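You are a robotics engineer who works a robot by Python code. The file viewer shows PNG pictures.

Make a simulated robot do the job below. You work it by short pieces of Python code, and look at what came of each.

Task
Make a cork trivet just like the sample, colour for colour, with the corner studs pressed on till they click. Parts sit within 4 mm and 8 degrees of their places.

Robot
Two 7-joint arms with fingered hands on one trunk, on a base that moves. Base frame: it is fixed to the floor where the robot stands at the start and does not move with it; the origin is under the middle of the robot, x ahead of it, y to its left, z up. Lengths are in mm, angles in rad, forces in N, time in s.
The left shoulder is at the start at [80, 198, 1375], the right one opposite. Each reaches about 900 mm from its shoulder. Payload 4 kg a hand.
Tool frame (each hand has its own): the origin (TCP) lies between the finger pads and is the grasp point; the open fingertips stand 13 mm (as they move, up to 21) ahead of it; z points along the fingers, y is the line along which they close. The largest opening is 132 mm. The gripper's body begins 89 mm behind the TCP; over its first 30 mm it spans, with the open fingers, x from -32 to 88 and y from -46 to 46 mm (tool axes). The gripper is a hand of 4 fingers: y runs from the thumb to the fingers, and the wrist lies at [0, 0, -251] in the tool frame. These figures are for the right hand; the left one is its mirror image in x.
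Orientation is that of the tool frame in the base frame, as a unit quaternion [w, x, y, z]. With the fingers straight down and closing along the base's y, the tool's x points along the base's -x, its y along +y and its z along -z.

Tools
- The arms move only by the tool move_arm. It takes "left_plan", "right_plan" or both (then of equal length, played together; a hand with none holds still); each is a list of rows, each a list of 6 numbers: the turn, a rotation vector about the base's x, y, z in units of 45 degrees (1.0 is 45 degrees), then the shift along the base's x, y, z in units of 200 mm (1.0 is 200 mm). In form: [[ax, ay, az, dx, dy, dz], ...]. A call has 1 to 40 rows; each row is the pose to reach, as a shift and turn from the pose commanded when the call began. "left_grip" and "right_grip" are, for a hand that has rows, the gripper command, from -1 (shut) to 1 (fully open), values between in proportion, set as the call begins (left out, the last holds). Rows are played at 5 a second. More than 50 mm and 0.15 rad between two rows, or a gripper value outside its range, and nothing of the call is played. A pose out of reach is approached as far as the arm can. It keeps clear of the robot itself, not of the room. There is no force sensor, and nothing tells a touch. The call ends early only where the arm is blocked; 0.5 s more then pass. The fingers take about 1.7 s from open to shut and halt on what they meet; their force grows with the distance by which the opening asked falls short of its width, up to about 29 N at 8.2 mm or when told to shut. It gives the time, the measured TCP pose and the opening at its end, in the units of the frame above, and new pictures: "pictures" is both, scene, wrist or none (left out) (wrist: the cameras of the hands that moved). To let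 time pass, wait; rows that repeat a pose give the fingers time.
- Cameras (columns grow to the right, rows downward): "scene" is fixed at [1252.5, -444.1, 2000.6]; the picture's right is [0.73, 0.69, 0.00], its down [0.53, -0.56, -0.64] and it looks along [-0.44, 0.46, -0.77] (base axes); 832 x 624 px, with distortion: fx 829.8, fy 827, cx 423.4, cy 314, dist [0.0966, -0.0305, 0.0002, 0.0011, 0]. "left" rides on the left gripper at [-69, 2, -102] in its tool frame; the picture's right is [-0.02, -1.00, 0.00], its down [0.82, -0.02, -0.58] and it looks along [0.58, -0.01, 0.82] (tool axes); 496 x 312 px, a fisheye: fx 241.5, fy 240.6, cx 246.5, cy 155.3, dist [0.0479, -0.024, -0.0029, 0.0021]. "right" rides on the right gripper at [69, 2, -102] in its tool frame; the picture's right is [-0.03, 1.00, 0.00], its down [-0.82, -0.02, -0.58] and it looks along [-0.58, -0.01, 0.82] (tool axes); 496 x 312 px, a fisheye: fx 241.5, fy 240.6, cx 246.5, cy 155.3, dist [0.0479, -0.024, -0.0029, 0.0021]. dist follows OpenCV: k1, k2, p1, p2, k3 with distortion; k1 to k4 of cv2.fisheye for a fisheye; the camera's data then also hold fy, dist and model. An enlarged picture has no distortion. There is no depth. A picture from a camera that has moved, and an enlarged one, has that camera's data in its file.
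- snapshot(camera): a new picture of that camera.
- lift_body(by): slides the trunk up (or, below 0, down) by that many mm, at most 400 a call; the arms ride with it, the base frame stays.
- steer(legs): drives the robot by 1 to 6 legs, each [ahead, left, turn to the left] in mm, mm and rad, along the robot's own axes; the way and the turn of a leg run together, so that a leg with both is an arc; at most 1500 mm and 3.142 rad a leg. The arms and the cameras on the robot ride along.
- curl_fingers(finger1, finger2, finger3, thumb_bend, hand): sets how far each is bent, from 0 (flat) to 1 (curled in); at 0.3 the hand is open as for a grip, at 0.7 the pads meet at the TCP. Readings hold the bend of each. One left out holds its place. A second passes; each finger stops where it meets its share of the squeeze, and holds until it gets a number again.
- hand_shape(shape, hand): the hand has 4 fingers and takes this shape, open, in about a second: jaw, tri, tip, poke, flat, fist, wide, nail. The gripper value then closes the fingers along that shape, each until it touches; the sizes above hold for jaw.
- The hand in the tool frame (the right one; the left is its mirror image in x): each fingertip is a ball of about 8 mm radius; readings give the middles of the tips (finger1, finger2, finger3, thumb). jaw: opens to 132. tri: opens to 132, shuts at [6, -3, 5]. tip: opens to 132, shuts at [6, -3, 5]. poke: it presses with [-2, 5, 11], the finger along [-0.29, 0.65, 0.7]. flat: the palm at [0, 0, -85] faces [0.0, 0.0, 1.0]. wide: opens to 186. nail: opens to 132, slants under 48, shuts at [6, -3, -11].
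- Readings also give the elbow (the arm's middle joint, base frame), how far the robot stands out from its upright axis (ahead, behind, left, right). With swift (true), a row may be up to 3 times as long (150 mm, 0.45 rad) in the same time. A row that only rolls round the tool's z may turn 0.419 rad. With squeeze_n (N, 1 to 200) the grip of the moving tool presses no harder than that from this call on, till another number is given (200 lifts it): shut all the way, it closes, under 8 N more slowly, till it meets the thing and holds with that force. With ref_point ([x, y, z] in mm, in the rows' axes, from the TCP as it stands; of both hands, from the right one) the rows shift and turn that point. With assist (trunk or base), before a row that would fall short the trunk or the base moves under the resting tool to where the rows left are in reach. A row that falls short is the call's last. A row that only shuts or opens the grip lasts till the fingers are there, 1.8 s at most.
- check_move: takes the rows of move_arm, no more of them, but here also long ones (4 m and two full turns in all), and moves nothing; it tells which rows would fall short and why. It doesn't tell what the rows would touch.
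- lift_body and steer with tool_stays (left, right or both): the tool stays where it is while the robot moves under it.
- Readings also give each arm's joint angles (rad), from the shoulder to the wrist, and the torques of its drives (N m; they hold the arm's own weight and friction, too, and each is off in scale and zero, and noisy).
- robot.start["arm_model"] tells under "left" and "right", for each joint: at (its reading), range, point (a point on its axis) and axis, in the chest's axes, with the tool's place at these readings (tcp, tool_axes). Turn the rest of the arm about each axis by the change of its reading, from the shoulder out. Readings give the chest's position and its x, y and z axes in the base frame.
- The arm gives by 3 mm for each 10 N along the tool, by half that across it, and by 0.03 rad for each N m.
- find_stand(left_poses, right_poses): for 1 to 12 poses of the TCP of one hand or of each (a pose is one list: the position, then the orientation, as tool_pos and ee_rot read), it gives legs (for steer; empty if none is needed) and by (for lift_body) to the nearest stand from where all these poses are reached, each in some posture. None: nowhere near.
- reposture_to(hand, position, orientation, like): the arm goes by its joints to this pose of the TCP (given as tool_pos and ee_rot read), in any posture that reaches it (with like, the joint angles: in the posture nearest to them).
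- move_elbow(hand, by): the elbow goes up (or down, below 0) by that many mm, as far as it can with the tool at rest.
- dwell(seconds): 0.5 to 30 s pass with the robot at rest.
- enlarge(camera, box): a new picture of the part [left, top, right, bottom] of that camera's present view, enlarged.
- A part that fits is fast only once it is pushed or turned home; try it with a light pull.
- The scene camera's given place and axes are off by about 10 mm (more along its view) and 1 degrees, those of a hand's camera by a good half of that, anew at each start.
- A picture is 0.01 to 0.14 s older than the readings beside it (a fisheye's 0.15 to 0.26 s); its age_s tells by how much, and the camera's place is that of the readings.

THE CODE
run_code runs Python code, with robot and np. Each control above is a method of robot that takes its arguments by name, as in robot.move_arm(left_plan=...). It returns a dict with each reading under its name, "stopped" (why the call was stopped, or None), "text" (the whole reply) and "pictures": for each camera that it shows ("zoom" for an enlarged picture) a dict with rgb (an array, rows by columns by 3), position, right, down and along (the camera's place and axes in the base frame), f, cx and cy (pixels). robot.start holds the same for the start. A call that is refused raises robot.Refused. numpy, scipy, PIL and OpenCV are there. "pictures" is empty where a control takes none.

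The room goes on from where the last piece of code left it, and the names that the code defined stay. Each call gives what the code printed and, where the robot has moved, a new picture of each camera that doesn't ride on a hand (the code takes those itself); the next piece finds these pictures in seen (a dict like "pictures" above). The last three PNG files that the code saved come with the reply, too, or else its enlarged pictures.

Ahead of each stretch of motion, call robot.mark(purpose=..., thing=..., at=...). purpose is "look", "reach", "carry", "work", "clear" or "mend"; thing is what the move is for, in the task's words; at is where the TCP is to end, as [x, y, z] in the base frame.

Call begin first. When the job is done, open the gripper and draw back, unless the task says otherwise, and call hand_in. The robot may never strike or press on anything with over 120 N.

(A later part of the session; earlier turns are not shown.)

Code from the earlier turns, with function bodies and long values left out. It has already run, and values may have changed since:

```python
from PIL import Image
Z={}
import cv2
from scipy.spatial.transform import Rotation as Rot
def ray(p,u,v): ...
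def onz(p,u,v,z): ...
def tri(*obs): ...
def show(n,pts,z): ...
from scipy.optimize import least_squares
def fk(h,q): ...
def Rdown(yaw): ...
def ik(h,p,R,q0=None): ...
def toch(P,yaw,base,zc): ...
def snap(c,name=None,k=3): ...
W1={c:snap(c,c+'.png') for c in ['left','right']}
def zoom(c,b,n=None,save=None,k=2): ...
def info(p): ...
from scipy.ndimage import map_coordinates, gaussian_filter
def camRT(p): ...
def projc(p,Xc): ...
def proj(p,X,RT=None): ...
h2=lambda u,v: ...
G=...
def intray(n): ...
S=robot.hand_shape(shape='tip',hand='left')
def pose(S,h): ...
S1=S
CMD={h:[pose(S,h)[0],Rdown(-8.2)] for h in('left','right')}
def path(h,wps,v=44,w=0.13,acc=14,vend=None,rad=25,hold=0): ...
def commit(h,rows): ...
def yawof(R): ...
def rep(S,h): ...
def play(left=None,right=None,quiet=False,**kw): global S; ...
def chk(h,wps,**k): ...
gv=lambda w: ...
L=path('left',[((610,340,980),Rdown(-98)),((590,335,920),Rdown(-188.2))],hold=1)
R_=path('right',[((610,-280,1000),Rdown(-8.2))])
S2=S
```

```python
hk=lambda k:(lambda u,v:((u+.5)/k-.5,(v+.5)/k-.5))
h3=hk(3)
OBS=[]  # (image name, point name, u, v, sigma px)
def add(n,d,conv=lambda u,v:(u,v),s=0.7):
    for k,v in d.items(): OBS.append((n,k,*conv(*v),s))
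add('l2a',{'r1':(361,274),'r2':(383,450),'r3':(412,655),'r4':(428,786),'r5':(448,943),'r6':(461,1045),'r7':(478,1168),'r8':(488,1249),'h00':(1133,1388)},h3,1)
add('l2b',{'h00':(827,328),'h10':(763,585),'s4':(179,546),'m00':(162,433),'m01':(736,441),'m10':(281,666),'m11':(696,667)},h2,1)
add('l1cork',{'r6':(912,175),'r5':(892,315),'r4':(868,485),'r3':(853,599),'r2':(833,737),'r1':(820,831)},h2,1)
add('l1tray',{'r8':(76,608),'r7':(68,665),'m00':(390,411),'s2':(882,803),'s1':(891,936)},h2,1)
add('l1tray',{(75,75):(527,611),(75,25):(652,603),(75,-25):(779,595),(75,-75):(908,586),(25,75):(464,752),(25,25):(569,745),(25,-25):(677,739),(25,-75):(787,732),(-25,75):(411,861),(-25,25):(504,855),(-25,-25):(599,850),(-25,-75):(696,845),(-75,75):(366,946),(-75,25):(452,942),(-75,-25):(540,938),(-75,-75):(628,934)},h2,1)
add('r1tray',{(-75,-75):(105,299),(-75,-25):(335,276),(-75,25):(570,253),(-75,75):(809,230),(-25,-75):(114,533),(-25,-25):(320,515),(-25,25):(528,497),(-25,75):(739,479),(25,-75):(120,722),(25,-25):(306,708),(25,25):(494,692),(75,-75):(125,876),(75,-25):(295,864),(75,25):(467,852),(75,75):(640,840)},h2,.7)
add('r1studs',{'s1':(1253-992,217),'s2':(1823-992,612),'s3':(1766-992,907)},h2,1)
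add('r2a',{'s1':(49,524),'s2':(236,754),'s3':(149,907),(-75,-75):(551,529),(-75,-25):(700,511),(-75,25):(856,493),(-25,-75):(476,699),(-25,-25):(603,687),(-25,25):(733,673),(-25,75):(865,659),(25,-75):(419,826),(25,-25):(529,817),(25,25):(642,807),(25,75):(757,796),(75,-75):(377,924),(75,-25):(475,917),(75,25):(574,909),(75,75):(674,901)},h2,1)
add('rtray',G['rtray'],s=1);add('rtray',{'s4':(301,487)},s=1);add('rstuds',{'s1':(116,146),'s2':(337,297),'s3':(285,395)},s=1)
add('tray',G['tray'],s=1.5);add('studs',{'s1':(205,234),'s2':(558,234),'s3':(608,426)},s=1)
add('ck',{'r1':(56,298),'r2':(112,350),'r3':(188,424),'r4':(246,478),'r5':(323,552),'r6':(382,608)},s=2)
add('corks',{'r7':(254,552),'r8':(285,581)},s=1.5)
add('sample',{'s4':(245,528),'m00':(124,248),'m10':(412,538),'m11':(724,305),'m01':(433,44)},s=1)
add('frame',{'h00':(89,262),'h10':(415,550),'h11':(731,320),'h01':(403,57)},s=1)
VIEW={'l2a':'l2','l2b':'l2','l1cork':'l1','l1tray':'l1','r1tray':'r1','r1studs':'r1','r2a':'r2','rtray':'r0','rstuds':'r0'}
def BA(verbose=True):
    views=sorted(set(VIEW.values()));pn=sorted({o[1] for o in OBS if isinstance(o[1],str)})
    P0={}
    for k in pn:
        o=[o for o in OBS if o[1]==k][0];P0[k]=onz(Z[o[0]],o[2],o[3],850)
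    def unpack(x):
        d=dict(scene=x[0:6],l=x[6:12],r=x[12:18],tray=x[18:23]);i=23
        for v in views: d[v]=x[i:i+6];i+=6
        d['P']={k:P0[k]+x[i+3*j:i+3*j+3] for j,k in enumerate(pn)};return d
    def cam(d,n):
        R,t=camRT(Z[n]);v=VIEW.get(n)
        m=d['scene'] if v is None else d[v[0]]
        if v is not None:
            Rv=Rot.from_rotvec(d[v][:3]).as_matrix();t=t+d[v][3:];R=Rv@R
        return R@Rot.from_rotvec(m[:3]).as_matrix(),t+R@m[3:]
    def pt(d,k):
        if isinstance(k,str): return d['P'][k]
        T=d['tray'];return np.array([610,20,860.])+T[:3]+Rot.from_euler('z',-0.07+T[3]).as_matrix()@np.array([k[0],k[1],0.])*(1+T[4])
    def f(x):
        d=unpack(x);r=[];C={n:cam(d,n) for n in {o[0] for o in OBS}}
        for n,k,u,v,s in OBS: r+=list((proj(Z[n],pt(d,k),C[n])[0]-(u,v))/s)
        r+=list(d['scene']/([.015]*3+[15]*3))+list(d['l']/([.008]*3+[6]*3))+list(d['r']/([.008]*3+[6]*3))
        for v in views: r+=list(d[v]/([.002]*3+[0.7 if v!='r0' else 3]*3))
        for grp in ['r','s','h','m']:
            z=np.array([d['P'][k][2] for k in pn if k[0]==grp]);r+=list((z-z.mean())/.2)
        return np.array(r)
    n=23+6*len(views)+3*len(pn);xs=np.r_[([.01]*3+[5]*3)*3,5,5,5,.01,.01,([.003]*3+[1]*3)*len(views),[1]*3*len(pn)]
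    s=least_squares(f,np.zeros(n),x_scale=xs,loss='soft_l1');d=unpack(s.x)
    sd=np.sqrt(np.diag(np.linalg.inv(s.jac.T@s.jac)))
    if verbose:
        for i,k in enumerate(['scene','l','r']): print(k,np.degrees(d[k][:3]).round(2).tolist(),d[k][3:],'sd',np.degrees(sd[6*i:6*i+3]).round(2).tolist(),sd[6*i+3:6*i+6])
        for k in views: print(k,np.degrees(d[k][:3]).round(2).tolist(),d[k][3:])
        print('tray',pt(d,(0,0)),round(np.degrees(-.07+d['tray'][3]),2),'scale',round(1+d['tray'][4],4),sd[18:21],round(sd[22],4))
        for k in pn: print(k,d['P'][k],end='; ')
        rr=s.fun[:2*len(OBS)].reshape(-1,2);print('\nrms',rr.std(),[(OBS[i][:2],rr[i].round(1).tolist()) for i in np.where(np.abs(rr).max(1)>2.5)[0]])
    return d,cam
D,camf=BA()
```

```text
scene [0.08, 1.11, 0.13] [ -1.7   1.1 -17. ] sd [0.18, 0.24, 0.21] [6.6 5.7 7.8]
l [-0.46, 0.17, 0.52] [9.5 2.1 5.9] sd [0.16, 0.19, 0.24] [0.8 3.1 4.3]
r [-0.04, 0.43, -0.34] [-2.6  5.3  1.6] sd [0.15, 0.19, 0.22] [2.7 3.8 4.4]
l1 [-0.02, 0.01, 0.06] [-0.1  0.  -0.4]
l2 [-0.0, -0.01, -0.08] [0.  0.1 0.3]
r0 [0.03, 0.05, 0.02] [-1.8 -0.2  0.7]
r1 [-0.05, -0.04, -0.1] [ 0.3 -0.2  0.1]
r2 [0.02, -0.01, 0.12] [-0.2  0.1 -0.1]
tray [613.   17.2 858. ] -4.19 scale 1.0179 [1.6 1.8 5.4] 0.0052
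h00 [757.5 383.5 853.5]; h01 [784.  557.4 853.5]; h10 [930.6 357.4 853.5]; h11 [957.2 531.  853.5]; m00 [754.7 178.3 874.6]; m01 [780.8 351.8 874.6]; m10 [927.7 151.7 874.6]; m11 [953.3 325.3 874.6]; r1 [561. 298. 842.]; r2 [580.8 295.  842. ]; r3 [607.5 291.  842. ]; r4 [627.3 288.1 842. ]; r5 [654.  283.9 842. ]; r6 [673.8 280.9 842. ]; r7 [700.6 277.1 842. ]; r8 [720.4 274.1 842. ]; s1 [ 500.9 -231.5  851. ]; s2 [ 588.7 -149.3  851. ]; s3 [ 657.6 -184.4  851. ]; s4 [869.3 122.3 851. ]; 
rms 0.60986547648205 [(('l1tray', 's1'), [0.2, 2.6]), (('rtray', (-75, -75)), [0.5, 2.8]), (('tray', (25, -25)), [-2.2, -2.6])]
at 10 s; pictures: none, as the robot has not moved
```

```python
def camtool(p,S,h):
    R,t=camRT(p);tp,Rt=pose(S,h);return Rt.T@R,Rt.T@(t-tp)
print(camtool(Z['l2a'],S2,'left')[1],camtool(Z['l1cork'],S1,'left')[1],camtool(Z['r2a'],S2,'right')[1])
np.set_printoptions(precision=4);print(camtool(Z['l2a'],S2,'left')[0],camtool(Z['l1cork'],S1,'left')[0]);np.set_printoptions(precision=1)
NOM={'left':camtool(Z['l2a'],S2,'left'),'right':camtool(Z['r2a'],S2,'right')}
def mount(h,m): R,t=NOM[h];return R@Rot.from_rotvec(m[:3]).as_matrix(),t+R@m[3:]
def ballpts(c,RT,r=8,n=60):
    d=c-RT[1];L=np.linalg.norm(d);d=d/L;a=np.cross(d,[0,1,0.1]);a/=np.linalg.norm(a);b=np.cross(d,a);th=np.linspace(0,2*np.pi,n)
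    return c-d*r*r/L+r*np.sqrt(1-r*r/L/L)*(np.outer(np.cos(th),a)+np.outer(np.sin(th),b))
def dots(im,uv,col,k=1,rad=1):
    for u,v in uv:
        if np.isfinite(u) and abs(u)<1e4 and abs(v)<1e4: cv2.circle(im,(int(round(((u+.5)*k-.5)*8)),int(round(((v+.5)*k-.5)*8))),int(rad*8),col,-1,cv2.LINE_AA,3)
def gam(im,g=.65): return np.clip(255*(im/255.)**g,0,255).astype(np.uint8)
TIPV={'lt1':(-18,74,5),'lt2':(18,74,5),'lt3':(-18,-74,5),'lt4':(18,-74,5),'lu1':(-18,31.1,5),'lu2':(18,31.1,5),'lu3':(-18,-31.1,5),'lu4':(18,-31.1,5)}
def showtips(m):
    ims=[];RT=mount('left',m)
    for n,c in TIPV.items():
        im=gam(Z[n]['rgb']);dots(im,proj(Z[n],ballpts(np.array(c,float),RT),RT),(255,0,0),rad=1.5);ims.append(im)
    Image.fromarray(np.vstack([np.hstack(ims[:4]),np.hstack(ims[4:])])).save('a.png')
showtips(D['l'])
```

```text
[ -68.9    2.8 -101.3] [ -68.9    1.  -103. ] [  68.9    2.  -102.5]
[[-0.0259  0.8162  0.5772]
 [-0.9997 -0.0215 -0.0144]
 [ 0.0007 -0.5774  0.8165]] [[-0.0259  0.8164  0.5769]
 [-0.9997 -0.0222 -0.0134]
 [ 0.0019 -0.5771  0.8167]]
at 10 s; pictures: a.png
```

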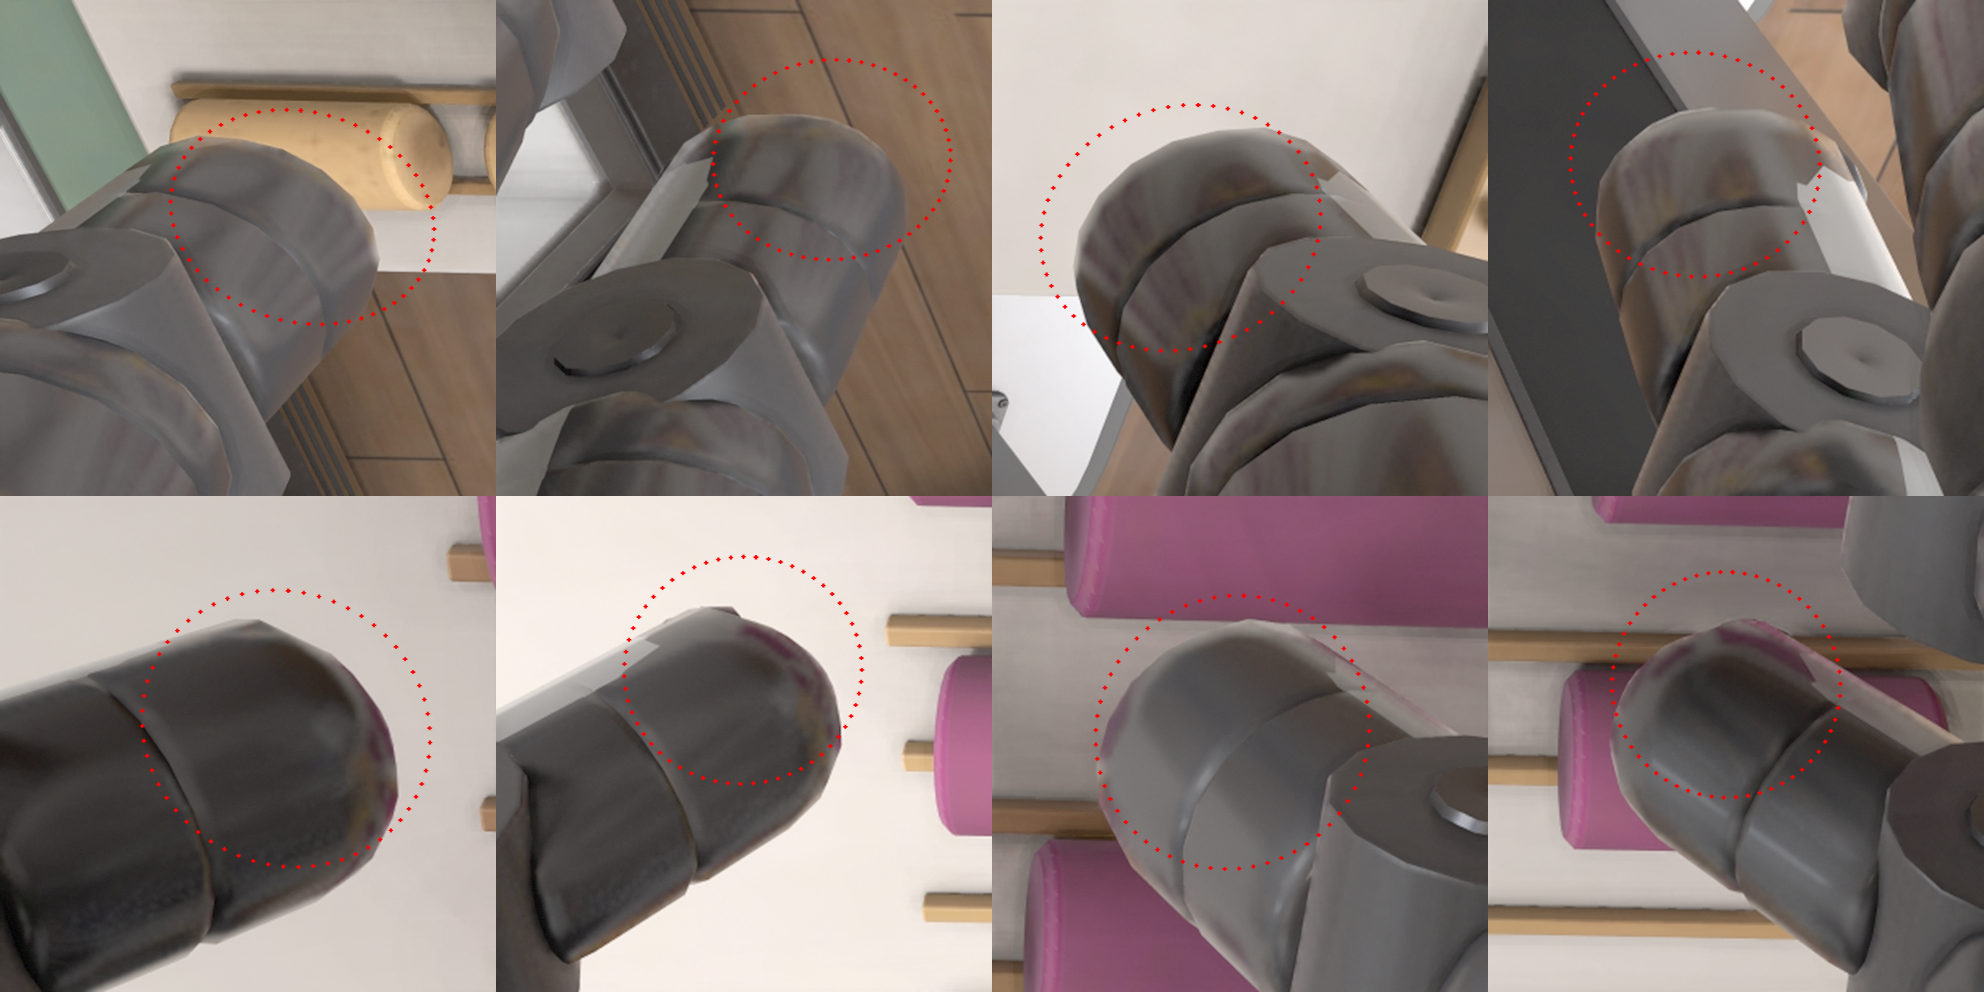

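```python
SIL={'lt1':[(200,137),(250,145),(300,165),(345,198),(372,240),(378,270)],'lt2':[(745,115),(790,114),(830,122),(870,145),(900,185),(906,215)],
'lt3':[(1260,129),(1200,131),(1140,155),(1098,197),(1077,245),(1075,275)],'lt4':[(1700,110),(1660,122),(1620,155),(1600,190),(1597,220)],
'lu1':[(300,640),(335,660),(365,695),(388,740),(397,790),(385,835),(365,862)],'lu2':[(760,619),(795,640),(820,670),(838,710),(840,745),(822,795)],
'lu3':[(1240,620),(1190,638),(1140,675),(1110,720),(1097,770),(1105,815)],'lu4':[(1740,620),(1695,630),(1650,660),(1620,700),(1611,740),(1618,775)]}
SIL={n:np.array(v)%496 for n,v in SIL.items()}
NOM={'left':(NOM['left'][0],np.array([-69,2,-102.])),'right':(NOM['right'][0],np.array([69,2,-102.]))}
def silres(m,rad,h='left'):
    R,t=mount(h,m);r=[]
    for n,uv in SIL.items():
        if n[0]!=h[0]: continue
        p=Z[n];d=np.c_[(uv[:,0]-p['cx'])/p['f'],(uv[:,1]-p['cy'])/p['f'],np.ones(len(uv))]@R.T;d/=np.linalg.norm(d,axis=1)[:,None]
        r+=list(np.linalg.norm(np.cross(d,np.array(TIPV[n])-t),axis=1)-rad)
    return np.array(r)
for fixr in (None,8.0):
    s=least_squares(lambda x:np.r_[silres(x[:6],x[6] if fixr is None else fixr)/.3,x[:3]/.02,(x[6]-8)/5],np.r_[D['l'],8],x_scale=[.01]*3+[1]*4)
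    print(np.degrees(s.x[:3]).round(2).tolist(),s.x[3:],(s.fun[:-4]*.3).std().round(2),mount('left',s.x[:6])[1],np.sqrt(np.diag(np.linalg.inv(s.jac.T@s.jac)))*([57]*3+[1]*4))
s=least_squares(lambda x:silres(np.r_[D['l'][:3],x[:3]],x[3]),np.r_[D['l'][3:],8]);print(s.x,s.fun.std(),mount('left',np.r_[D['l'][:3],s.x[:3]])[1],mount('left',D['l'])[1])
showtips(np.r_[D['l'][:3],s.x[:3]])
```

```text
[0.18, 0.23, 0.88] [ 9.  -0.7 12.8  8.3] 0.16 [-62.4  -7.2 -91.2] [0.3 0.2 0.1 0.4 0.6 0.3 0.1]
[0.4, 0.24, 0.9] [ 9.   0.  12.2  8. ] 0.19 [-62.1  -7.1 -92. ] [0.3 0.2 0.1 0.4 0.6 0.2 5. ]
[ 9.3 -2.1 12.9  8.4] 0.29592085219466935 [-63.5  -7.4 -90.2] [-64.1  -7.6 -98.5]
at 10 s; pictures: a.png
```

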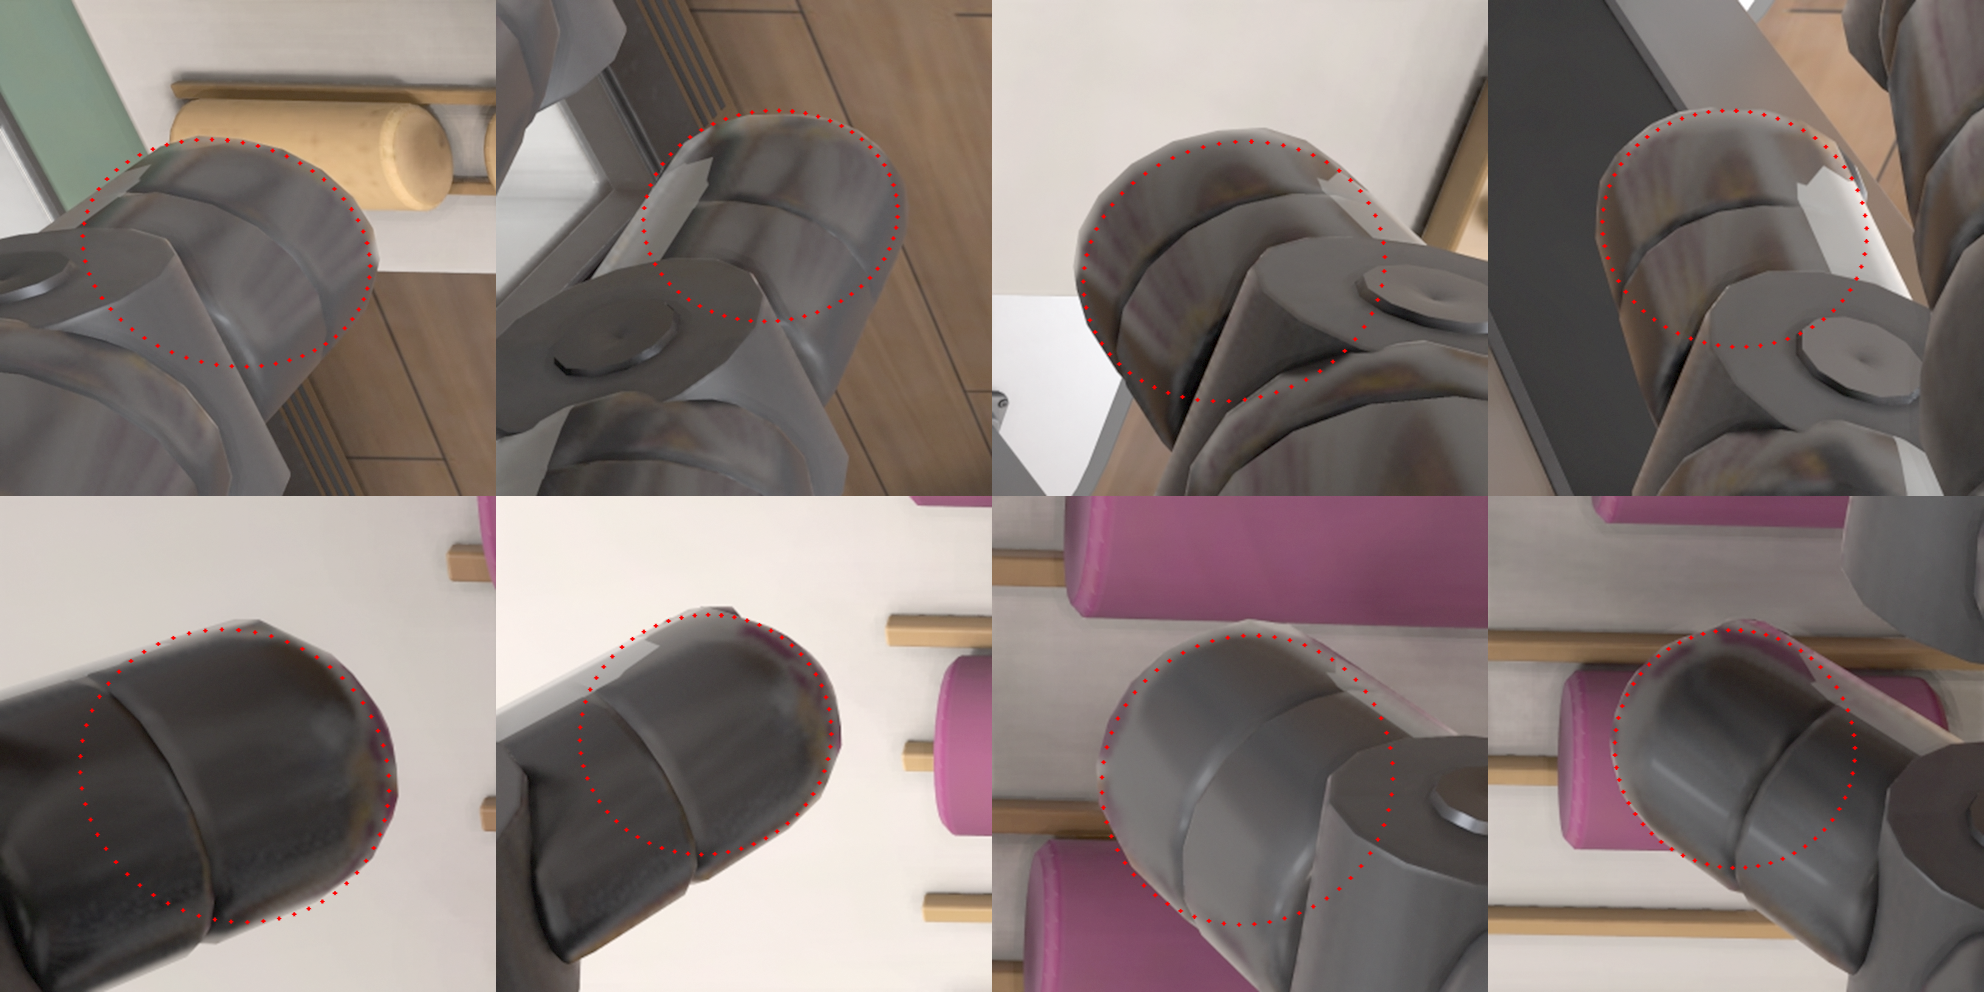

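```python
SIL.update({n:np.array(v)%496 for n,v in {'rt1':[(235,633),(290,640),(340,662),(385,700),(408,740),(411,780)],'rt2':[(760,603),(810,602),(860,622),(895,655),(914,695),(915,730)],'rt3':[(1250,632),(1195,637),(1140,660),(1098,700),(1079,745),(1080,790)],'rt4':[(1720,608),(1670,614),(1625,638),(1595,675),(1585,715),(1588,745)]}.items()})
TIPV.update({'rt1':(18,-74,5),'rt2':(-18,-74,5),'rt3':(18,74,5),'rt4':(-18,74,5)})
def BA(verbose=True):
    views=sorted(set(VIEW.values()));pn=sorted({o[1] for o in OBS if isinstance(o[1],str)})
    P0={}
    for k in pn:
        o=[o for o in OBS if o[1]==k][0];P0[k]=onz(Z[o[0]],o[2],o[3],850)
    def unpack(x):
        d=dict(scene=x[0:6],l=x[6:12],r=x[12:18],tray=x[18:23]);i=23
        for v in views: d[v]=x[i:i+6];i+=6
        d['P']={k:P0[k]+x[i+3*j:i+3*j+3] for j,k in enumerate(pn)};return d
    RT0={n:camRT(Z[n]) for n in {o[0] for o in OBS}}
    def cam(d,n):
        R,t=RT0[n] if n in RT0 else camRT(Z[n]);v=VIEW.get(n)
        m=d['scene'] if v is None else d[v[0]]
        if v is not None:
            Rv=Rot.from_rotvec(d[v][:3]).as_matrix();t=t+d[v][3:];R=Rv@R
        return R@Rot.from_rotvec(m[:3]).as_matrix(),t+R@m[3:]
    def pt(d,k):
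        if isinstance(k,str): return d['P'][k]
        T=d['tray'];c,s_=np.cos(-.07+T[3]),np.sin(-.07+T[3]);return np.array([610,20,860.])+T[:3]+np.array([c*k[0]-s_*k[1],s_*k[0]+c*k[1],0.])*(1+T[4])
    def f(x):
        d=unpack(x);r=[];C={n:cam(d,n) for n in RT0}
        for n,k,u,v,s in OBS: r+=list((proj(Z[n],pt(d,k),C[n])[0]-(u,v))/s)
        r+=list(d['scene']/([.015]*3+[15]*3))+list(d['l']/([.01]*3+[8]*3))+list(d['r']/([.01]*3+[8]*3))
        for v in views: r+=list(d[v]/([.002]*3+[0.8 if v!='r0' else 3]*3))
        for grp in ['r','s','h','m']:
            z=np.array([d['P'][k][2] for k in pn if k[0]==grp]);r+=list((z-z.mean())/.2)
        r+=list(silres(d['l'],8.3)/.5)+list(silres(d['r'],8.3,'right')/.5)
        return np.array(r)
    n=23+6*len(views)+3*len(pn);xs=np.r_[([.01]*3+[5]*3)*3,5,5,5,.01,.01,([.003]*3+[1]*3)*len(views),[1]*3*len(pn)]
    s=least_squares(f,np.zeros(n),x_scale=xs,loss='soft_l1');d=unpack(s.x)
    sd=np.sqrt(np.diag(np.linalg.inv(s.jac.T@s.jac)))
    for i,k in enumerate(['scene','l','r']): print(k,np.degrees(d[k][:3]).round(2).tolist(),d[k][3:],'sd',np.degrees(sd[6*i:6*i+3]).round(2).tolist(),sd[6*i+3:6*i+6])
    for k in views: print(k,np.degrees(d[k][:3]).round(2).tolist(),d[k][3:])
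    print('tray',pt(d,(0,0)),round(np.degrees(-.07+d['tray'][3]),2),'scale',round(1+d['tray'][4],4),sd[18:21],round(sd[22],4))
    for k in pn: print(k,d['P'][k],end='; ')
    rr=s.fun[:2*len(OBS)].reshape(-1,2);print('\nrms',rr.std(),[(OBS[i][:2],rr[i].round(1).tolist()) for i in np.where(np.abs(rr).max(1)>2.5)[0]],silres(d['l'],8.3).std(),silres(d['r'],8.3,'right').std())
    return d,cam
D,camf=BA();print(mount('left',D['l'])[1],mount('right',D['r'])[1])
```

```text
scene [-0.0, 1.29, 0.38] [-6.4  2.6 -8.6] sd [0.17, 0.2, 0.11] [5.2 4.5 2.7]
l [-0.45, 0.09, 0.85] [ 9.3 -2.  12.8] sd [0.15, 0.12, 0.1] [0.3 0.3 0.3]
r [0.0, 0.25, -0.1] [-1.3 -0.9  5.2] sd [0.14, 0.14, 0.1] [0.4 0.4 0.3]
l1 [-0.01, -0.0, 0.06] [ 0.1 -0.2 -0.3]
l2 [-0.02, -0.04, -0.04] [-0.3  0.4  1.3]
r0 [0.04, 0.04, 0.02] [-0.7  1.   0.5]
r1 [-0.07, -0.06, -0.11] [ 0.9 -0.3 -0.2]
r2 [0.01, 0.0, 0.14] [-0.5  0.1 -0.3]
tray [611.   18.1 851.6] -4.5 scale 1.0163 [0.7 0.6 0.8] 0.0024
h00 [757.4 382.6 847.1]; h01 [784.9 555.9 847.1]; h10 [930.  355.8 847.1]; h11 [957.5 528.8 847.1]; m00 [753.3 178.2 868. ]; m01 [780.4 351.  868. ]; m10 [925.8 150.7 868. ]; m11 [952.4 323.8 868. ]; r1 [561.  298.4 835.5]; r2 [580.7 295.3 835.6]; r3 [607.3 291.2 835.5]; r4 [627.  288.2 835.5]; r5 [653.6 283.9 835.6]; r6 [673.3 280.8 835.6]; r7 [700.  276.8 835.6]; r8 [719.7 273.8 835.5]; s1 [ 497.8 -229.6  844.7]; s2 [ 585.9 -148.   844.6]; s3 [ 654.4 -183.4  844.7]; s4 [867.5 121.6 844.6]; 
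rms 0.6097102726454294 [(('l1tray', 's1'), [-0.0, 2.6]), (('rtray', (-75, -75)), [0.5, 2.8]), (('tray', (25, -25)), [-2.1, -2.6])] 0.18878600149718724 0.2652706756561908
[-63.5  -7.5 -90.4] [ 66.7   0.7 -97.3]
at 10 s; pictures: none, as the robot has not moved
```

```python
from scipy.spatial import ConvexHull
def feat(p,sig=0.8):
    if '_F' not in p:
        im=p['rgb'].astype(float)+12;s=im.sum(2)
        F=np.dstack([(im[...,0]-im[...,1])/s*5,(im[...,1]-im[...,2])/s*5,0.45*np.log(s)])
        p['_F']=gaussian_filter(F,(sig,sig,0))
    return p['_F']
def edge_search(p,uv,nr,w):
    F=feat(p);ts=np.arange(-w-1,w+1.01,.25);tg=np.c_[-nr[:,1],nr[:,0]];g2=0
    for c in range(3):
        pr=0
        for a in(-1.5,0,1.5):
            P=uv[:,None]+ts[None,:,None]*nr[:,None]+a*tg[:,None]
            pr=pr+map_coordinates(F[...,c],[P[...,1],P[...,0]],order=1,mode='nearest')/3
        g2=g2+(pr[:,8:]-pr[:,:-8])**2
    g=np.sqrt(g2);t=ts[4:-4];sc=g*np.exp(-.5*(t/(w*.9))**2)
    i=sc.argmax(1);ar=np.arange(len(uv));gm=g[ar,i]
    H,Wd=F.shape[:2];ok=(uv[:,0]>w)&(uv[:,0]<Wd-w)&(uv[:,1]>w)&(uv[:,1]<H-w)&(gm>.04)&(i>0)&(i<len(t)-1)
    return t[i],ok
def cylpts(L,r,ch=1.3,n=48):
    th=np.linspace(0,2*np.pi,n,endpoint=False);o=[]
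    for s in(-1,1):
        for a,b in((L/2,r-ch),(L/2-.3*ch,r-.3*ch),(L/2-ch,r)): o.append(np.c_[b*np.cos(th),np.full(n,s*a),b*np.sin(th)])
    return np.vstack(o)
def hullsamp(uv,step=5):
    h=ConvexHull(uv).vertices;a=h;b=np.roll(h,-1);d=uv[b]-uv[a];l=np.linalg.norm(d,axis=1);cs=np.r_[0,np.cumsum(l)]
    s=np.arange(0,cs[-1],step);k=np.searchsorted(cs,s,side='right')-1;t=(s-cs[k])/l[k]
    return a[k],b[k],t[:,None],np.c_[d[k,1],-d[k,0]]/l[k][:,None]
def fitconvex(model,x0,views,prior,ws=(12,8,5,3,3),keep=None):
    """views: list of (p,RT); prior: sd of each parameter"""
    x=np.array(x0,float);x0=x.copy();prior=np.array(prior,float)
    for w in ws:
        data=[];X=model(x)
        for p,RT in views:
            uv=proj(p,X,RT);a,b,t,nr=hullsamp(uv);u=uv[a]*(1-t)+uv[b]*t
            off,ok=edge_search(p,u,nr,w)
            if keep is not None: ok&=keep(p,RT,X[a]*(1-t)+X[b]*t,u)
            data.append((p,RT,a[ok],b[ok],t[ok],nr[ok],(u+off[:,None]*nr)[ok]))
        def f(x):
            X=model(x);return np.concatenate([((proj(p,X[a]*(1-t)+X[b]*t,RT)-q)*nr).sum(1) for p,RT,a,b,t,nr,q in data if len(a)]+[(x-x0)/prior])
        s=least_squares(f,x,loss='cauchy',f_scale=max(.7,w/5),x_scale=prior);x=s.x
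    r=s.fun[:-len(x)];return x,(round(float(np.median(np.abs(r))),2),round(float((np.abs(r)<1).mean()),2),len(r))
def Rz(a): return Rot.from_euler('z',a,degrees=True).as_matrix()
def corkmodel(x): return cylpts(x[4],x[5])@Rz(x[3]).T+x[:3]
def drawhull(im,p,X,RT,col=(0,255,0),k=1,step=7):
    uv=proj(p,X,RT);a,b,t,nr=hullsamp(uv,step);dots(im,uv[a]*(1-t)+uv[b]*t,col,k,1)
ex=Rz(-8.75)[:,0];ey=Rz(-8.75)[:,1]
r00=(D['P']['r1']+D['P']['r2'])/2+ey*28;r00[2]=843.7
V=[(Z[n],camf(D,n)) for n in['l2a','l1cork','ck']]
CK={}
for r,c in[(0,0),(1,0),(2,0),(0,1)]:
    x,q=fitconvex(corkmodel,np.r_[r00+ex*47*r+ey*61.5*c,-8.75,45,11],V,[5,5,3,2,2,1]);print(r,c,np.round(x,2).tolist(),q);CK[r,c]=x
ims=[]
for p,RT in V:
    im=p['rgb'].copy()
    for x in CK.values(): drawhull(im,p,corkmodel(x),RT)
    ims.append(im[:496])
Image.fromarray(np.hstack(ims)).save('a.png')
```

```text
0 0 [575.39, 326.12, 843.7, -8.94, 43.68, 10.72] (0.22, 0.96, 258)
1 0 [621.7, 318.87, 843.68, -8.92, 43.66, 10.72] (0.23, 0.97, 255)
2 0 [667.96, 311.66, 843.56, -8.92, 43.63, 10.72] (0.22, 0.93, 260)
0 1 [585.07, 387.34, 843.58, -8.74, 43.54, 10.85] (0.43, 0.84, 257)
at 10 s; pictures: a.png
```

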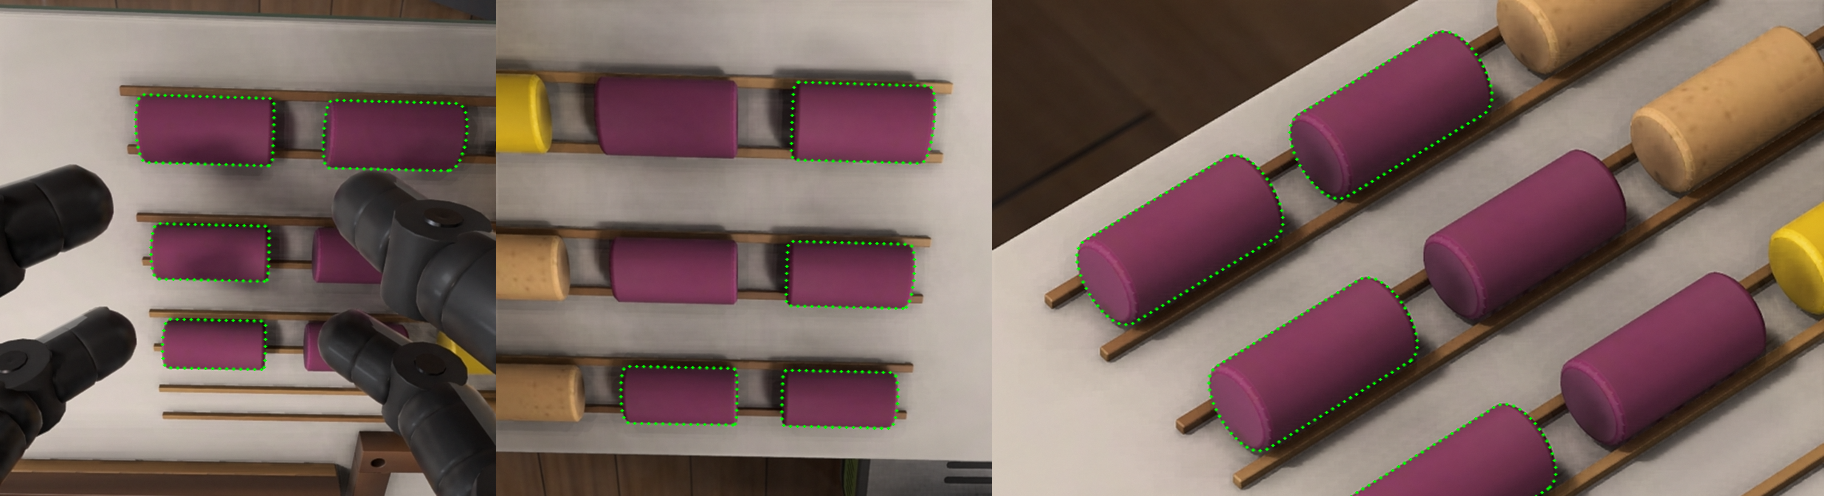

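```python
ML=mount('left',D['l']);MR=mount('right',D['r'])
def toolray(p,u,v,M=ML):
    d=M[0]@np.array([(u-p['cx'])/p['f'],(v-p['cy'])/p['f'],1]);return M[1],d/np.linalg.norm(d)
for uv in [(197,155),(916,157)]:
    o,d=toolray(Z['l2b'],*h2(*uv));X=o+d*(7-o[0])/d[0];print(X,np.degrees(np.arctan2(abs(X[1])-31.1,5-X[2])))
def Rh(yaw,tilt): return Rdown(yaw)@Rot.from_euler('y',-tilt,degrees=True).as_matrix()
PIN=np.array([18,0,5.])
def tcp(pinch,R,off=PIN): return np.array(pinch,float)-R@off
CY=-8.9;ex=Rz(CY)[:,0];ey=Rz(CY)[:,1]
def corkpos(r,c): return np.array([575.4,326.1,843.7])+ex*46.9*r+ey*62*c
TC=np.array([611,18.1,851.6]);TY=-4.5;PITCH=50.8
def pocket(i,j,k):
    """cell i,j; k=-1/+1 side; returns centre of the seated cork, and whether it lies along y"""
    aly=(i+j)%2==0;X=(i-1)*PITCH+(k*PITCH/4 if aly else 0);Y=(j-1)*PITCH+(0 if aly else k*PITCH/4)
    return TC+Rz(TY)@np.array([X,Y,-11+10.75]),aly
def chk2(seq):
    L=[];p0,R0=CMD['left']
    rows=path('left',seq,v=150,w=.5,acc=500,rad=5)
    print(len(rows),robot.check_move(left_plan=rows[:40])['text'].split('\n')[0][:330])
up=np.array([0,0,1.])
def W(p,yaw,tilt,*v): R=Rh(yaw,tilt);return (tcp(p,R),R,*v)
for r,c,t in[(0,0,20),(0,4,20),(1,4,20),(2,4,15),(3,3,15),(3,4,15),(3,4,5)]:
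    print(r,c,t,end=' ');chk2([W(corkpos(r,c)+50*up,CY-180,t),W(corkpos(r,c)+6*up,CY-180,t)])
for ijk,yaw in[((1,0,-1),-90),((1,2,1),-90),((0,1,1),-90),((0,1,-1),-90),((2,1,-1),-90),((1,0,-1),-270),((0,1,1),-270),((0,0,-1),-180),((0,2,-1),-180),((2,0,1),-180),((2,2,1),-180)]:
    P,_=pocket(*ijk);print(ijk,yaw,end=' ');chk2([W(corkpos(0,0)+60*up,CY-180,20),W(P+55*up,TY+yaw,20),W(P+9*up,TY+yaw,20)])
```

```text
[  7.   42.7 -14.4] 30.927693176980984
[  7.  -43.  -14.2] 31.86777774337979
0 0 20 2 every row is in reach
0 4 20 3 every row is in reach
1 4 20 3 every row is in reach
2 4 15 3 every row is in reach
3 3 15 2 every row is in reach
3 4 15 3 every row is in reach
3 4 5 3 every row is in reach
(1, 0, -1) -90 5 left hand would fall short: row 2 (row 2: the arm would meet the robot's body; short by 52.0 mm and 0.227 rad; another posture of the arm reaches the last pose; with assist the robot looks for a place from which the rows are in reach)
(1, 2, 1) -90 5 left hand would fall short: row 3 (row 3: the arm would meet the robot's body; short by 28.0 mm and 0.175 rad; another posture of the arm reaches the last pose; with assist the robot looks for a place from which the rows are in reach)
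(0, 1, 1) -90 5 left hand would fall short: row 2, 3, 4, 5 (row 2: the arm would meet the robot's body; short by 53.0 mm and 0.279 rad; another posture of the arm reaches the last pose; with assist the robot looks for a place from which the rows are in reach)
(0, 1, -1) -90 5 left hand would fall short: row 2, 3, 4, 5 (row 2: the arm would meet the robot's body; short by 56.0 mm and 0.279 rad; another posture of the arm reaches the last pose; with assist the robot looks for a place from which the rows are in reach)
(2, 1, -1) -90 5 every row is in reach
(1, 0, -1) -270 5 left hand would fall short: row 2, 3, 4, 5 (row 2: the arm would meet the robot's body; short by 57.0 mm and 0.227 rad; another posture of the arm reaches the last pose; with assist the robot looks for a place from which the rows are in reach)
(0, 1, 1) -270 5 left hand would fall short: row 2, 3, 4, 5 (row 2: the arm would meet the robot's body; short by 43.0 mm and 0.227 rad; another posture of the arm reaches the last pose; with assist the robot looks for a place from which the rows are in reach)
(0, 0, -1) -180 4 left hand would fall short: row 2, 3, 4 (row 2: the arm would meet the robot's body; short by 113.0 mm and 0.017 rad; another posture of the arm reaches the last pose; with assist the robot looks for a place from which the rows are in reach)
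(0, 2, -1) -180 3 left hand would fall short: row 2, 3 (row 2: the arm would meet the robot's body; short by 135.0 mm and 0.052 rad; another posture of the arm reaches the last pose; with assist the robot looks for a place from which the rows are in reach)
(2, 0, 1) -180 4 every row is in reach
(2, 2, 1) -180 4 every row is in reach
at 10 s; pictures: scene
```

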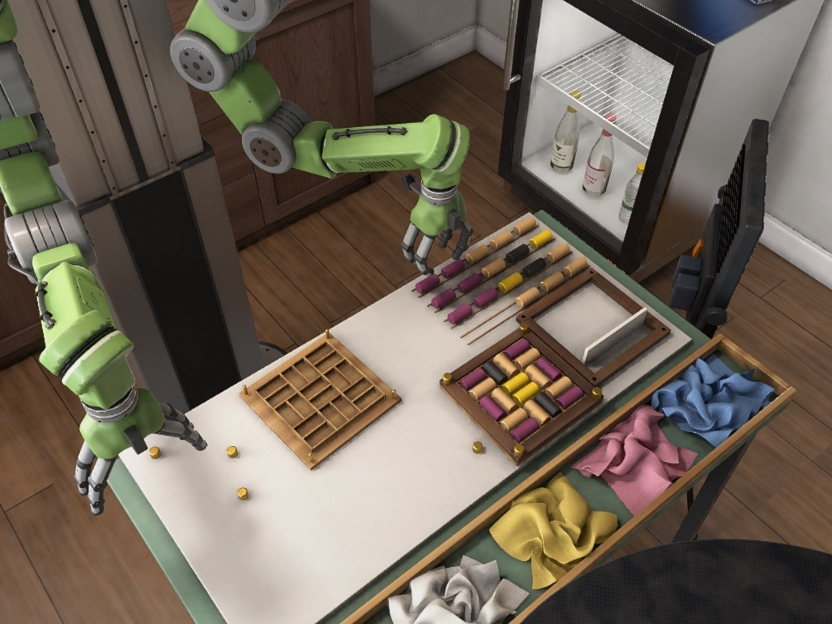

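```python
def chk3(seq,lab=''):
    rows=path('left',seq,v=48,w=.145,acc=60,rad=40)
    print(lab,len(rows),robot.check_move(left_plan=rows[:40])['text'].split('\n')[0][:200])
for ijk,yaw in[((1,0,-1),-90),((1,2,1),-90),((0,1,1),-90),((0,1,-1),-90),((1,0,-1),-270),((1,2,1),-270),((0,1,1),-270),((0,0,-1),-180),((0,2,-1),-180)]:
    P,_=pocket(*ijk)
    for xv,tv in[(620,5),(680,10)]:
        chk3([W(corkpos(0,0)+55*up,CY-180,10),W((xv,190,905),(CY-180+TY+yaw)/2,tv),W(P+45*up,TY+yaw,20),W(P+9*up,TY+yaw,20)],(ijk,yaw,xv))
```

```text
((1, 0, -1), -90, 620) 14 every row is in reach
((1, 0, -1), -90, 680) 14 every row is in reach
((1, 2, 1), -90, 620) 14 every row is in reach
((1, 2, 1), -90, 680) 14 every row is in reach
((0, 1, 1), -90, 620) 14 every row is in reach
((0, 1, 1), -90, 680) 14 every row is in reach
((0, 1, -1), -90, 620) 14 every row is in reach
((0, 1, -1), -90, 680) 14 every row is in reach
((1, 0, -1), -270, 620) 13 every row is in reach
((1, 0, -1), -270, 680) 13 every row is in reach
((1, 2, 1), -270, 620) 13 every row is in reach
((1, 2, 1), -270, 680) 13 every row is in reach
((0, 1, 1), -270, 620) 13 every row is in reach
((0, 1, 1), -270, 680) 13 every row is in reach
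((0, 0, -1), -180, 620) 11 every row is in reach
((0, 0, -1), -180, 680) 12 every row is in reach
((0, 2, -1), -180, 620) 8 every row is in reach
((0, 2, -1), -180, 680) 10 every row is in reach
at 10 s; pictures: scene
```

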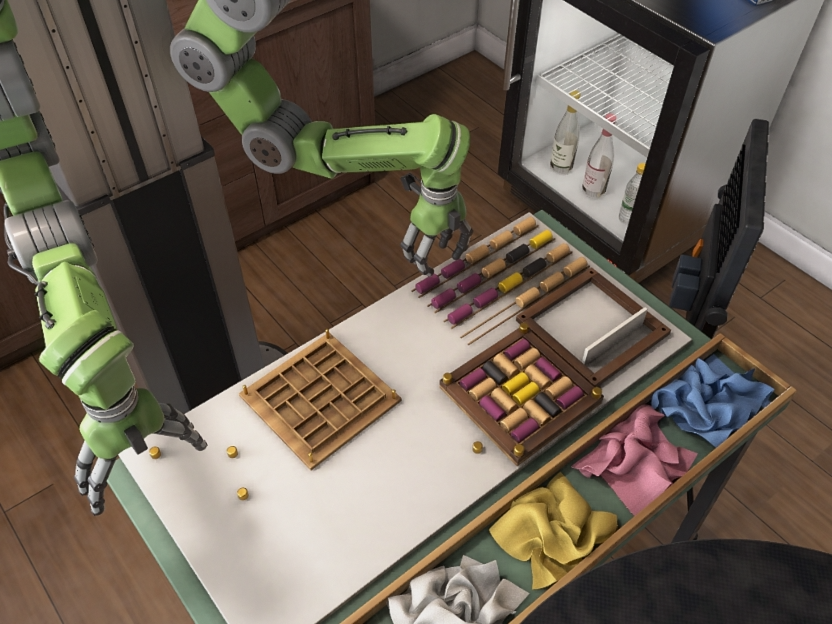

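```python
def camnow(h='left'):
    p,R=pose(S,h);M=ML if h=='left' else MR;return R@M[0],p+R@M[1]
FISH={'left':{k:v for k,v in W1['left'].items() if k!='rgb'},'right':{k:v for k,v in W1['right'].items() if k!='rgb'}}
def look(h,X,m=6):
    RT=camnow(h);uv=proj(FISH[h],X,RT);lo=uv.min(0)-m;hi=uv.max(0)+m;c=(lo+hi)/2;hw=np.maximum((hi-lo)/2,20)
    b=np.r_[np.maximum(c-hw,0),np.minimum(c+hw,[496,312])]
    return zoom(h,b),RT
SC=camf(D,'tray')
def lookscene(X,m=6):
    p0=robot.start['pictures']['scene'];uv=proj(p0,X,SC);lo=uv.min(0)-m;hi=uv.max(0)+m
    return zoom('scene',np.r_[np.maximum(lo,0),np.minimum(hi,[832,624])]),SC
def fingerpts(h='left'):
    """capsule samples of the distal and middle links, base frame"""
    p,R=pose(S,h);w=S[h+'_width'];o=[]
    for sx in(-18,18):
        for sy in(-1,1):
            a=np.array([sx,sy*(w/2+8),5]);b=a+[0,sy*11.8,-19.3];c=b+[0,sy*17,-27]
            o+=[(a+(b-a)*t,8.8) for t in np.linspace(0,1,5)]+[(b+(c-b)*t,13 if t==0 else 11) for t in np.linspace(0,1,5)]
    return np.array([p+R@x for x,_ in o]),np.array([r for _,r in o])
def hidden(RT,X,C,r):
    d=X-RT[1];L=np.linalg.norm(d,axis=1);d=d/L[:,None];c=C-RT[1];t=d@c.T
    return (((c*c).sum(1)[None]-t*t<r[None]**2)&(t<L[:,None]+3)).any(1)
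def keepf(p,RT,X,u): return ~hidden(RT,X,*fingerpts())
LC,RC=43.8,10.75
def cmodel(x): return cylpts(LC,RC)@Rz(x[3]).T+x[:3]
def seecork(P,save='a.png',others=()):
    v=look('left',np.vstack([cmodel(np.r_[q,CY]) for q in(P,*others)]),10);im=v[0]['rgb'].copy();out=[]
    for q in(P,*others):
        x,qq=fitconvex(cmodel,np.r_[q,CY],[v],[3,3,1.5,2],keep=keepf);print(' cork',x,'d',x[:3]-q,qq);drawhull(im,v[0],cmodel(x),v[1]);out.append(x)
    Image.fromarray(im).save(save);return out
def offs(h='left'): return CMD[h][0]-pose(S,h)[0]
OFF=np.array([1.,0,-1.5])
def WO(p,yaw,tilt,*v,off=None): R=Rh(yaw,tilt);return (tcp(p,R)+(OFF if off is None else off),R,*v)
def safe(h,rows):
    t=robot.check_move(**{h+'_plan':rows})['text'].split('\n')[0]
    if 'every row' not in t: raise RuntimeError(t)
    return rows
def hoverpt(P,side): return P+ey*side*3.5+up*(10.75+14)
P=corkpos(0,0)
robot.mark(purpose='reach',thing='purple cork',at=tcp(P+6.5*up,Rh(CY-180,10)).tolist())
play(safe('left',path('left',[WO(hoverpt(P,1),CY-180,10,30)],hold=1)),left_grip=gv(49))
print(Z['l2a']['position'],robot.snapshot(camera='left')['pictures']['left']['position']-(pose(S,'left')[0]+pose(S,'left')[1]@NOM['left'][1]))
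X=seecork(P,others=[corkpos(0,1)]);snap('left','b.png',2)
```

```text
left t 10.7 pos [558.7 331.9 875.4] err [-1.6 -0.3  0.4] roterr [-0.21, -0.08, 0.05] w 48.8 stopped None 
  tips [[-18.4, 32.4, 5.5], [18.5, 31.7, 5.2], [18.1, -33.0, 5.3], [-18.2, -32.1, 4.5]] bend [0.55, 0.55, 0.55, 0.55] q [0.45, -0.564, 0.913, 1.466, 0.977, -2.59, -1.002] chest z 1373.3
[ 520.5  341.8 1024.1] [ 0.6 -0.6  0.9]
 cork [573.2 325.6 837.5  -8.9] d [-2.2 -0.5 -6.2] (0.26, 1.0, 99)
 cork [586.6 385.1 844.2 -11.8] d [ 1.6 -2.3  0.5] (1.06, 0.47, 17)
at 11 s; pictures: scene, a.png, b.png
```

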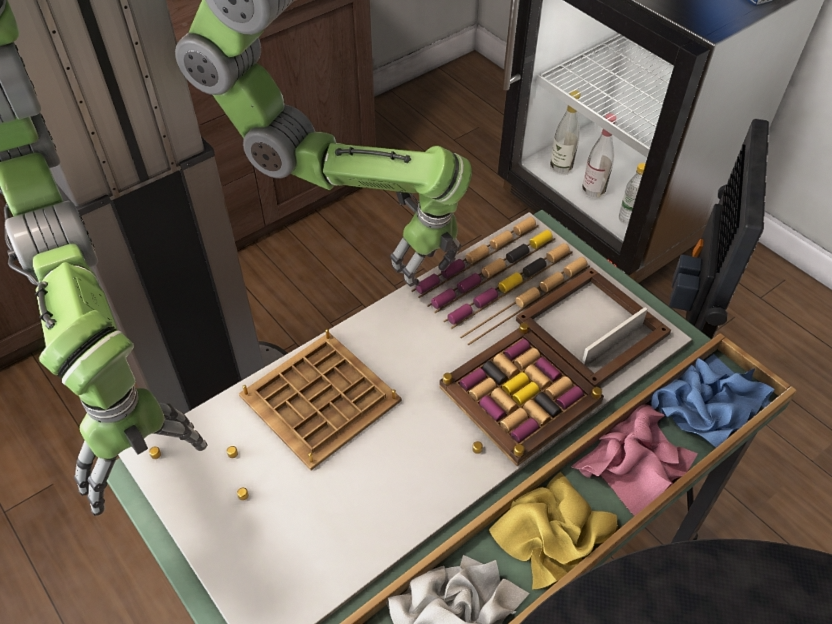

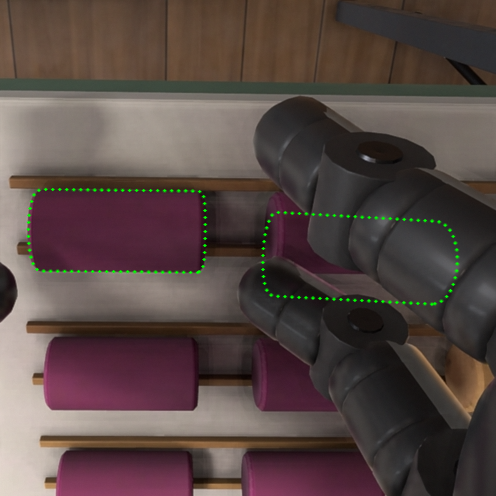

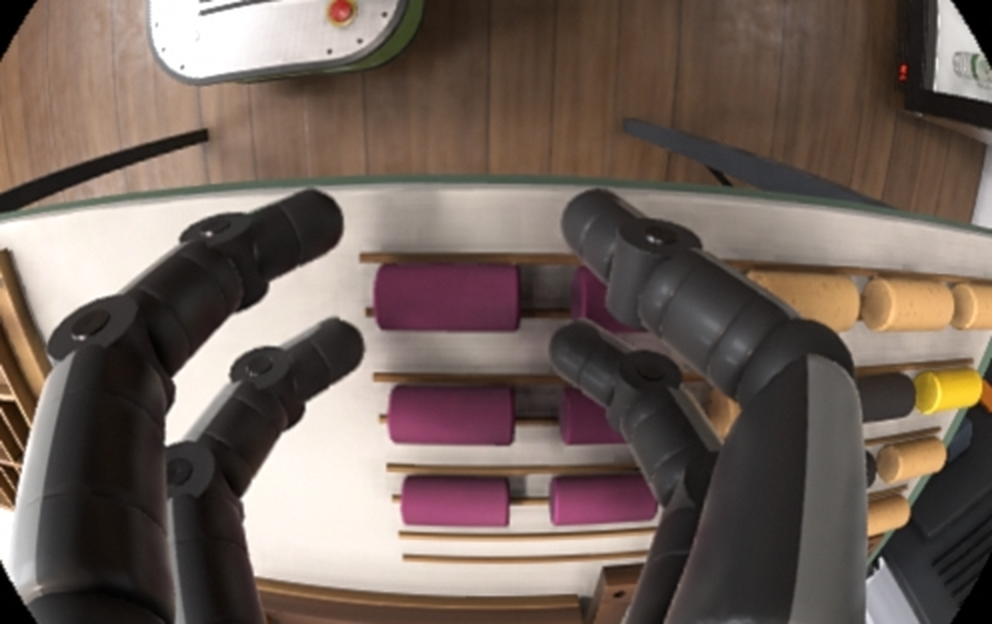

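```python
X=seecork(P,others=[corkpos(1,0)])
S=robot.dwell(seconds=0.5);rep(S,'left')
print(robot.snapshot(camera='left')['pictures']['left']['position']-(pose(S,'left')[0]+pose(S,'left')[1]@NOM['left'][1]))
X=seecork(P,others=[corkpos(1,0),corkpos(2,0)])
```

```text
cork [573.  325.6 838.1  -8.9] d [-2.4 -0.5 -5.6] (0.23, 0.96, 173)
 cork [622.5 317.7 844.5  -9. ] d [ 0.8 -1.2  0.8] (0.25, 0.77, 82)
left t 11.2 pos [558.7 330.7 876. ] err [-1.6 -1.5  1. ] roterr [-0.21, -0.08, 0.05] w 48.8 stopped None 
  tips [[-18.4, 32.4, 5.5], [18.5, 31.7, 5.2], [18.1, -33.0, 5.3], [-18.2, -32.1, 4.5]] bend [0.55, 0.55, 0.55, 0.55] q [0.452, -0.565, 0.909, 1.47, 0.976, -2.587, -1.005] chest z 1373.3
[ 0.1  1.7 -0.6]
 cork [576.1 325.4 842.4  -8.9] d [ 0.7 -0.7 -1.3] (0.25, 0.95, 125)
 cork [622.8 318.1 842.2  -9.1] d [ 1.  -0.8 -1.5] (0.24, 0.98, 110)
 cork [669.6 310.7 842.   -9.2] d [ 1.5 -0.8 -1.7] (0.24, 0.97, 100)
at 11 s; pictures: scene, a.png
```

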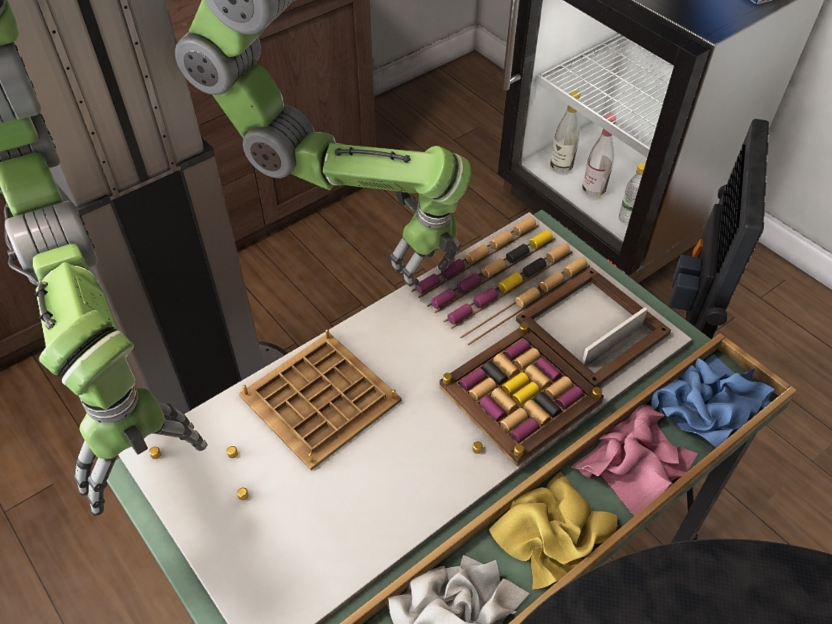

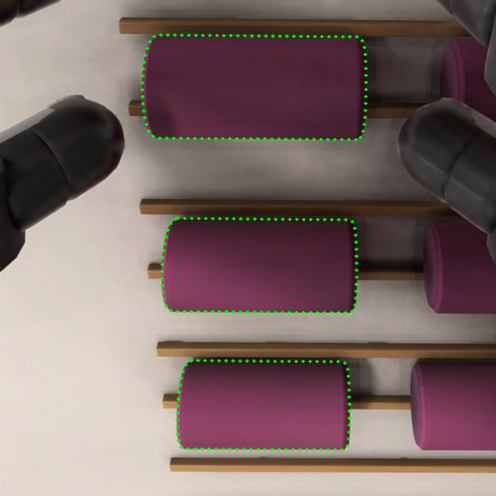

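```python
S3=S
zoom('left',[160,115,310,305],'l3a','a.png',3);zoom('left',[0,110,70,260],'l3tray','b.png',2);zoom('left',[380,70,496,290],'l3far','c.png',2)
info(Z['l3a'])
```

```text
{'position': [508.7, 338.6, 987.7], 'right': [0.1292, 0.9916, -0.0013], 'down': [0.8954, -0.116, 0.4299], 'along': [0.4261, -0.0568, -0.9029], 'f': 542.6, 'cx': 280.4, 'cy': 95.1, 'age_s': 0.211}
at 11 s; pictures: a.png, b.png, c.png
```

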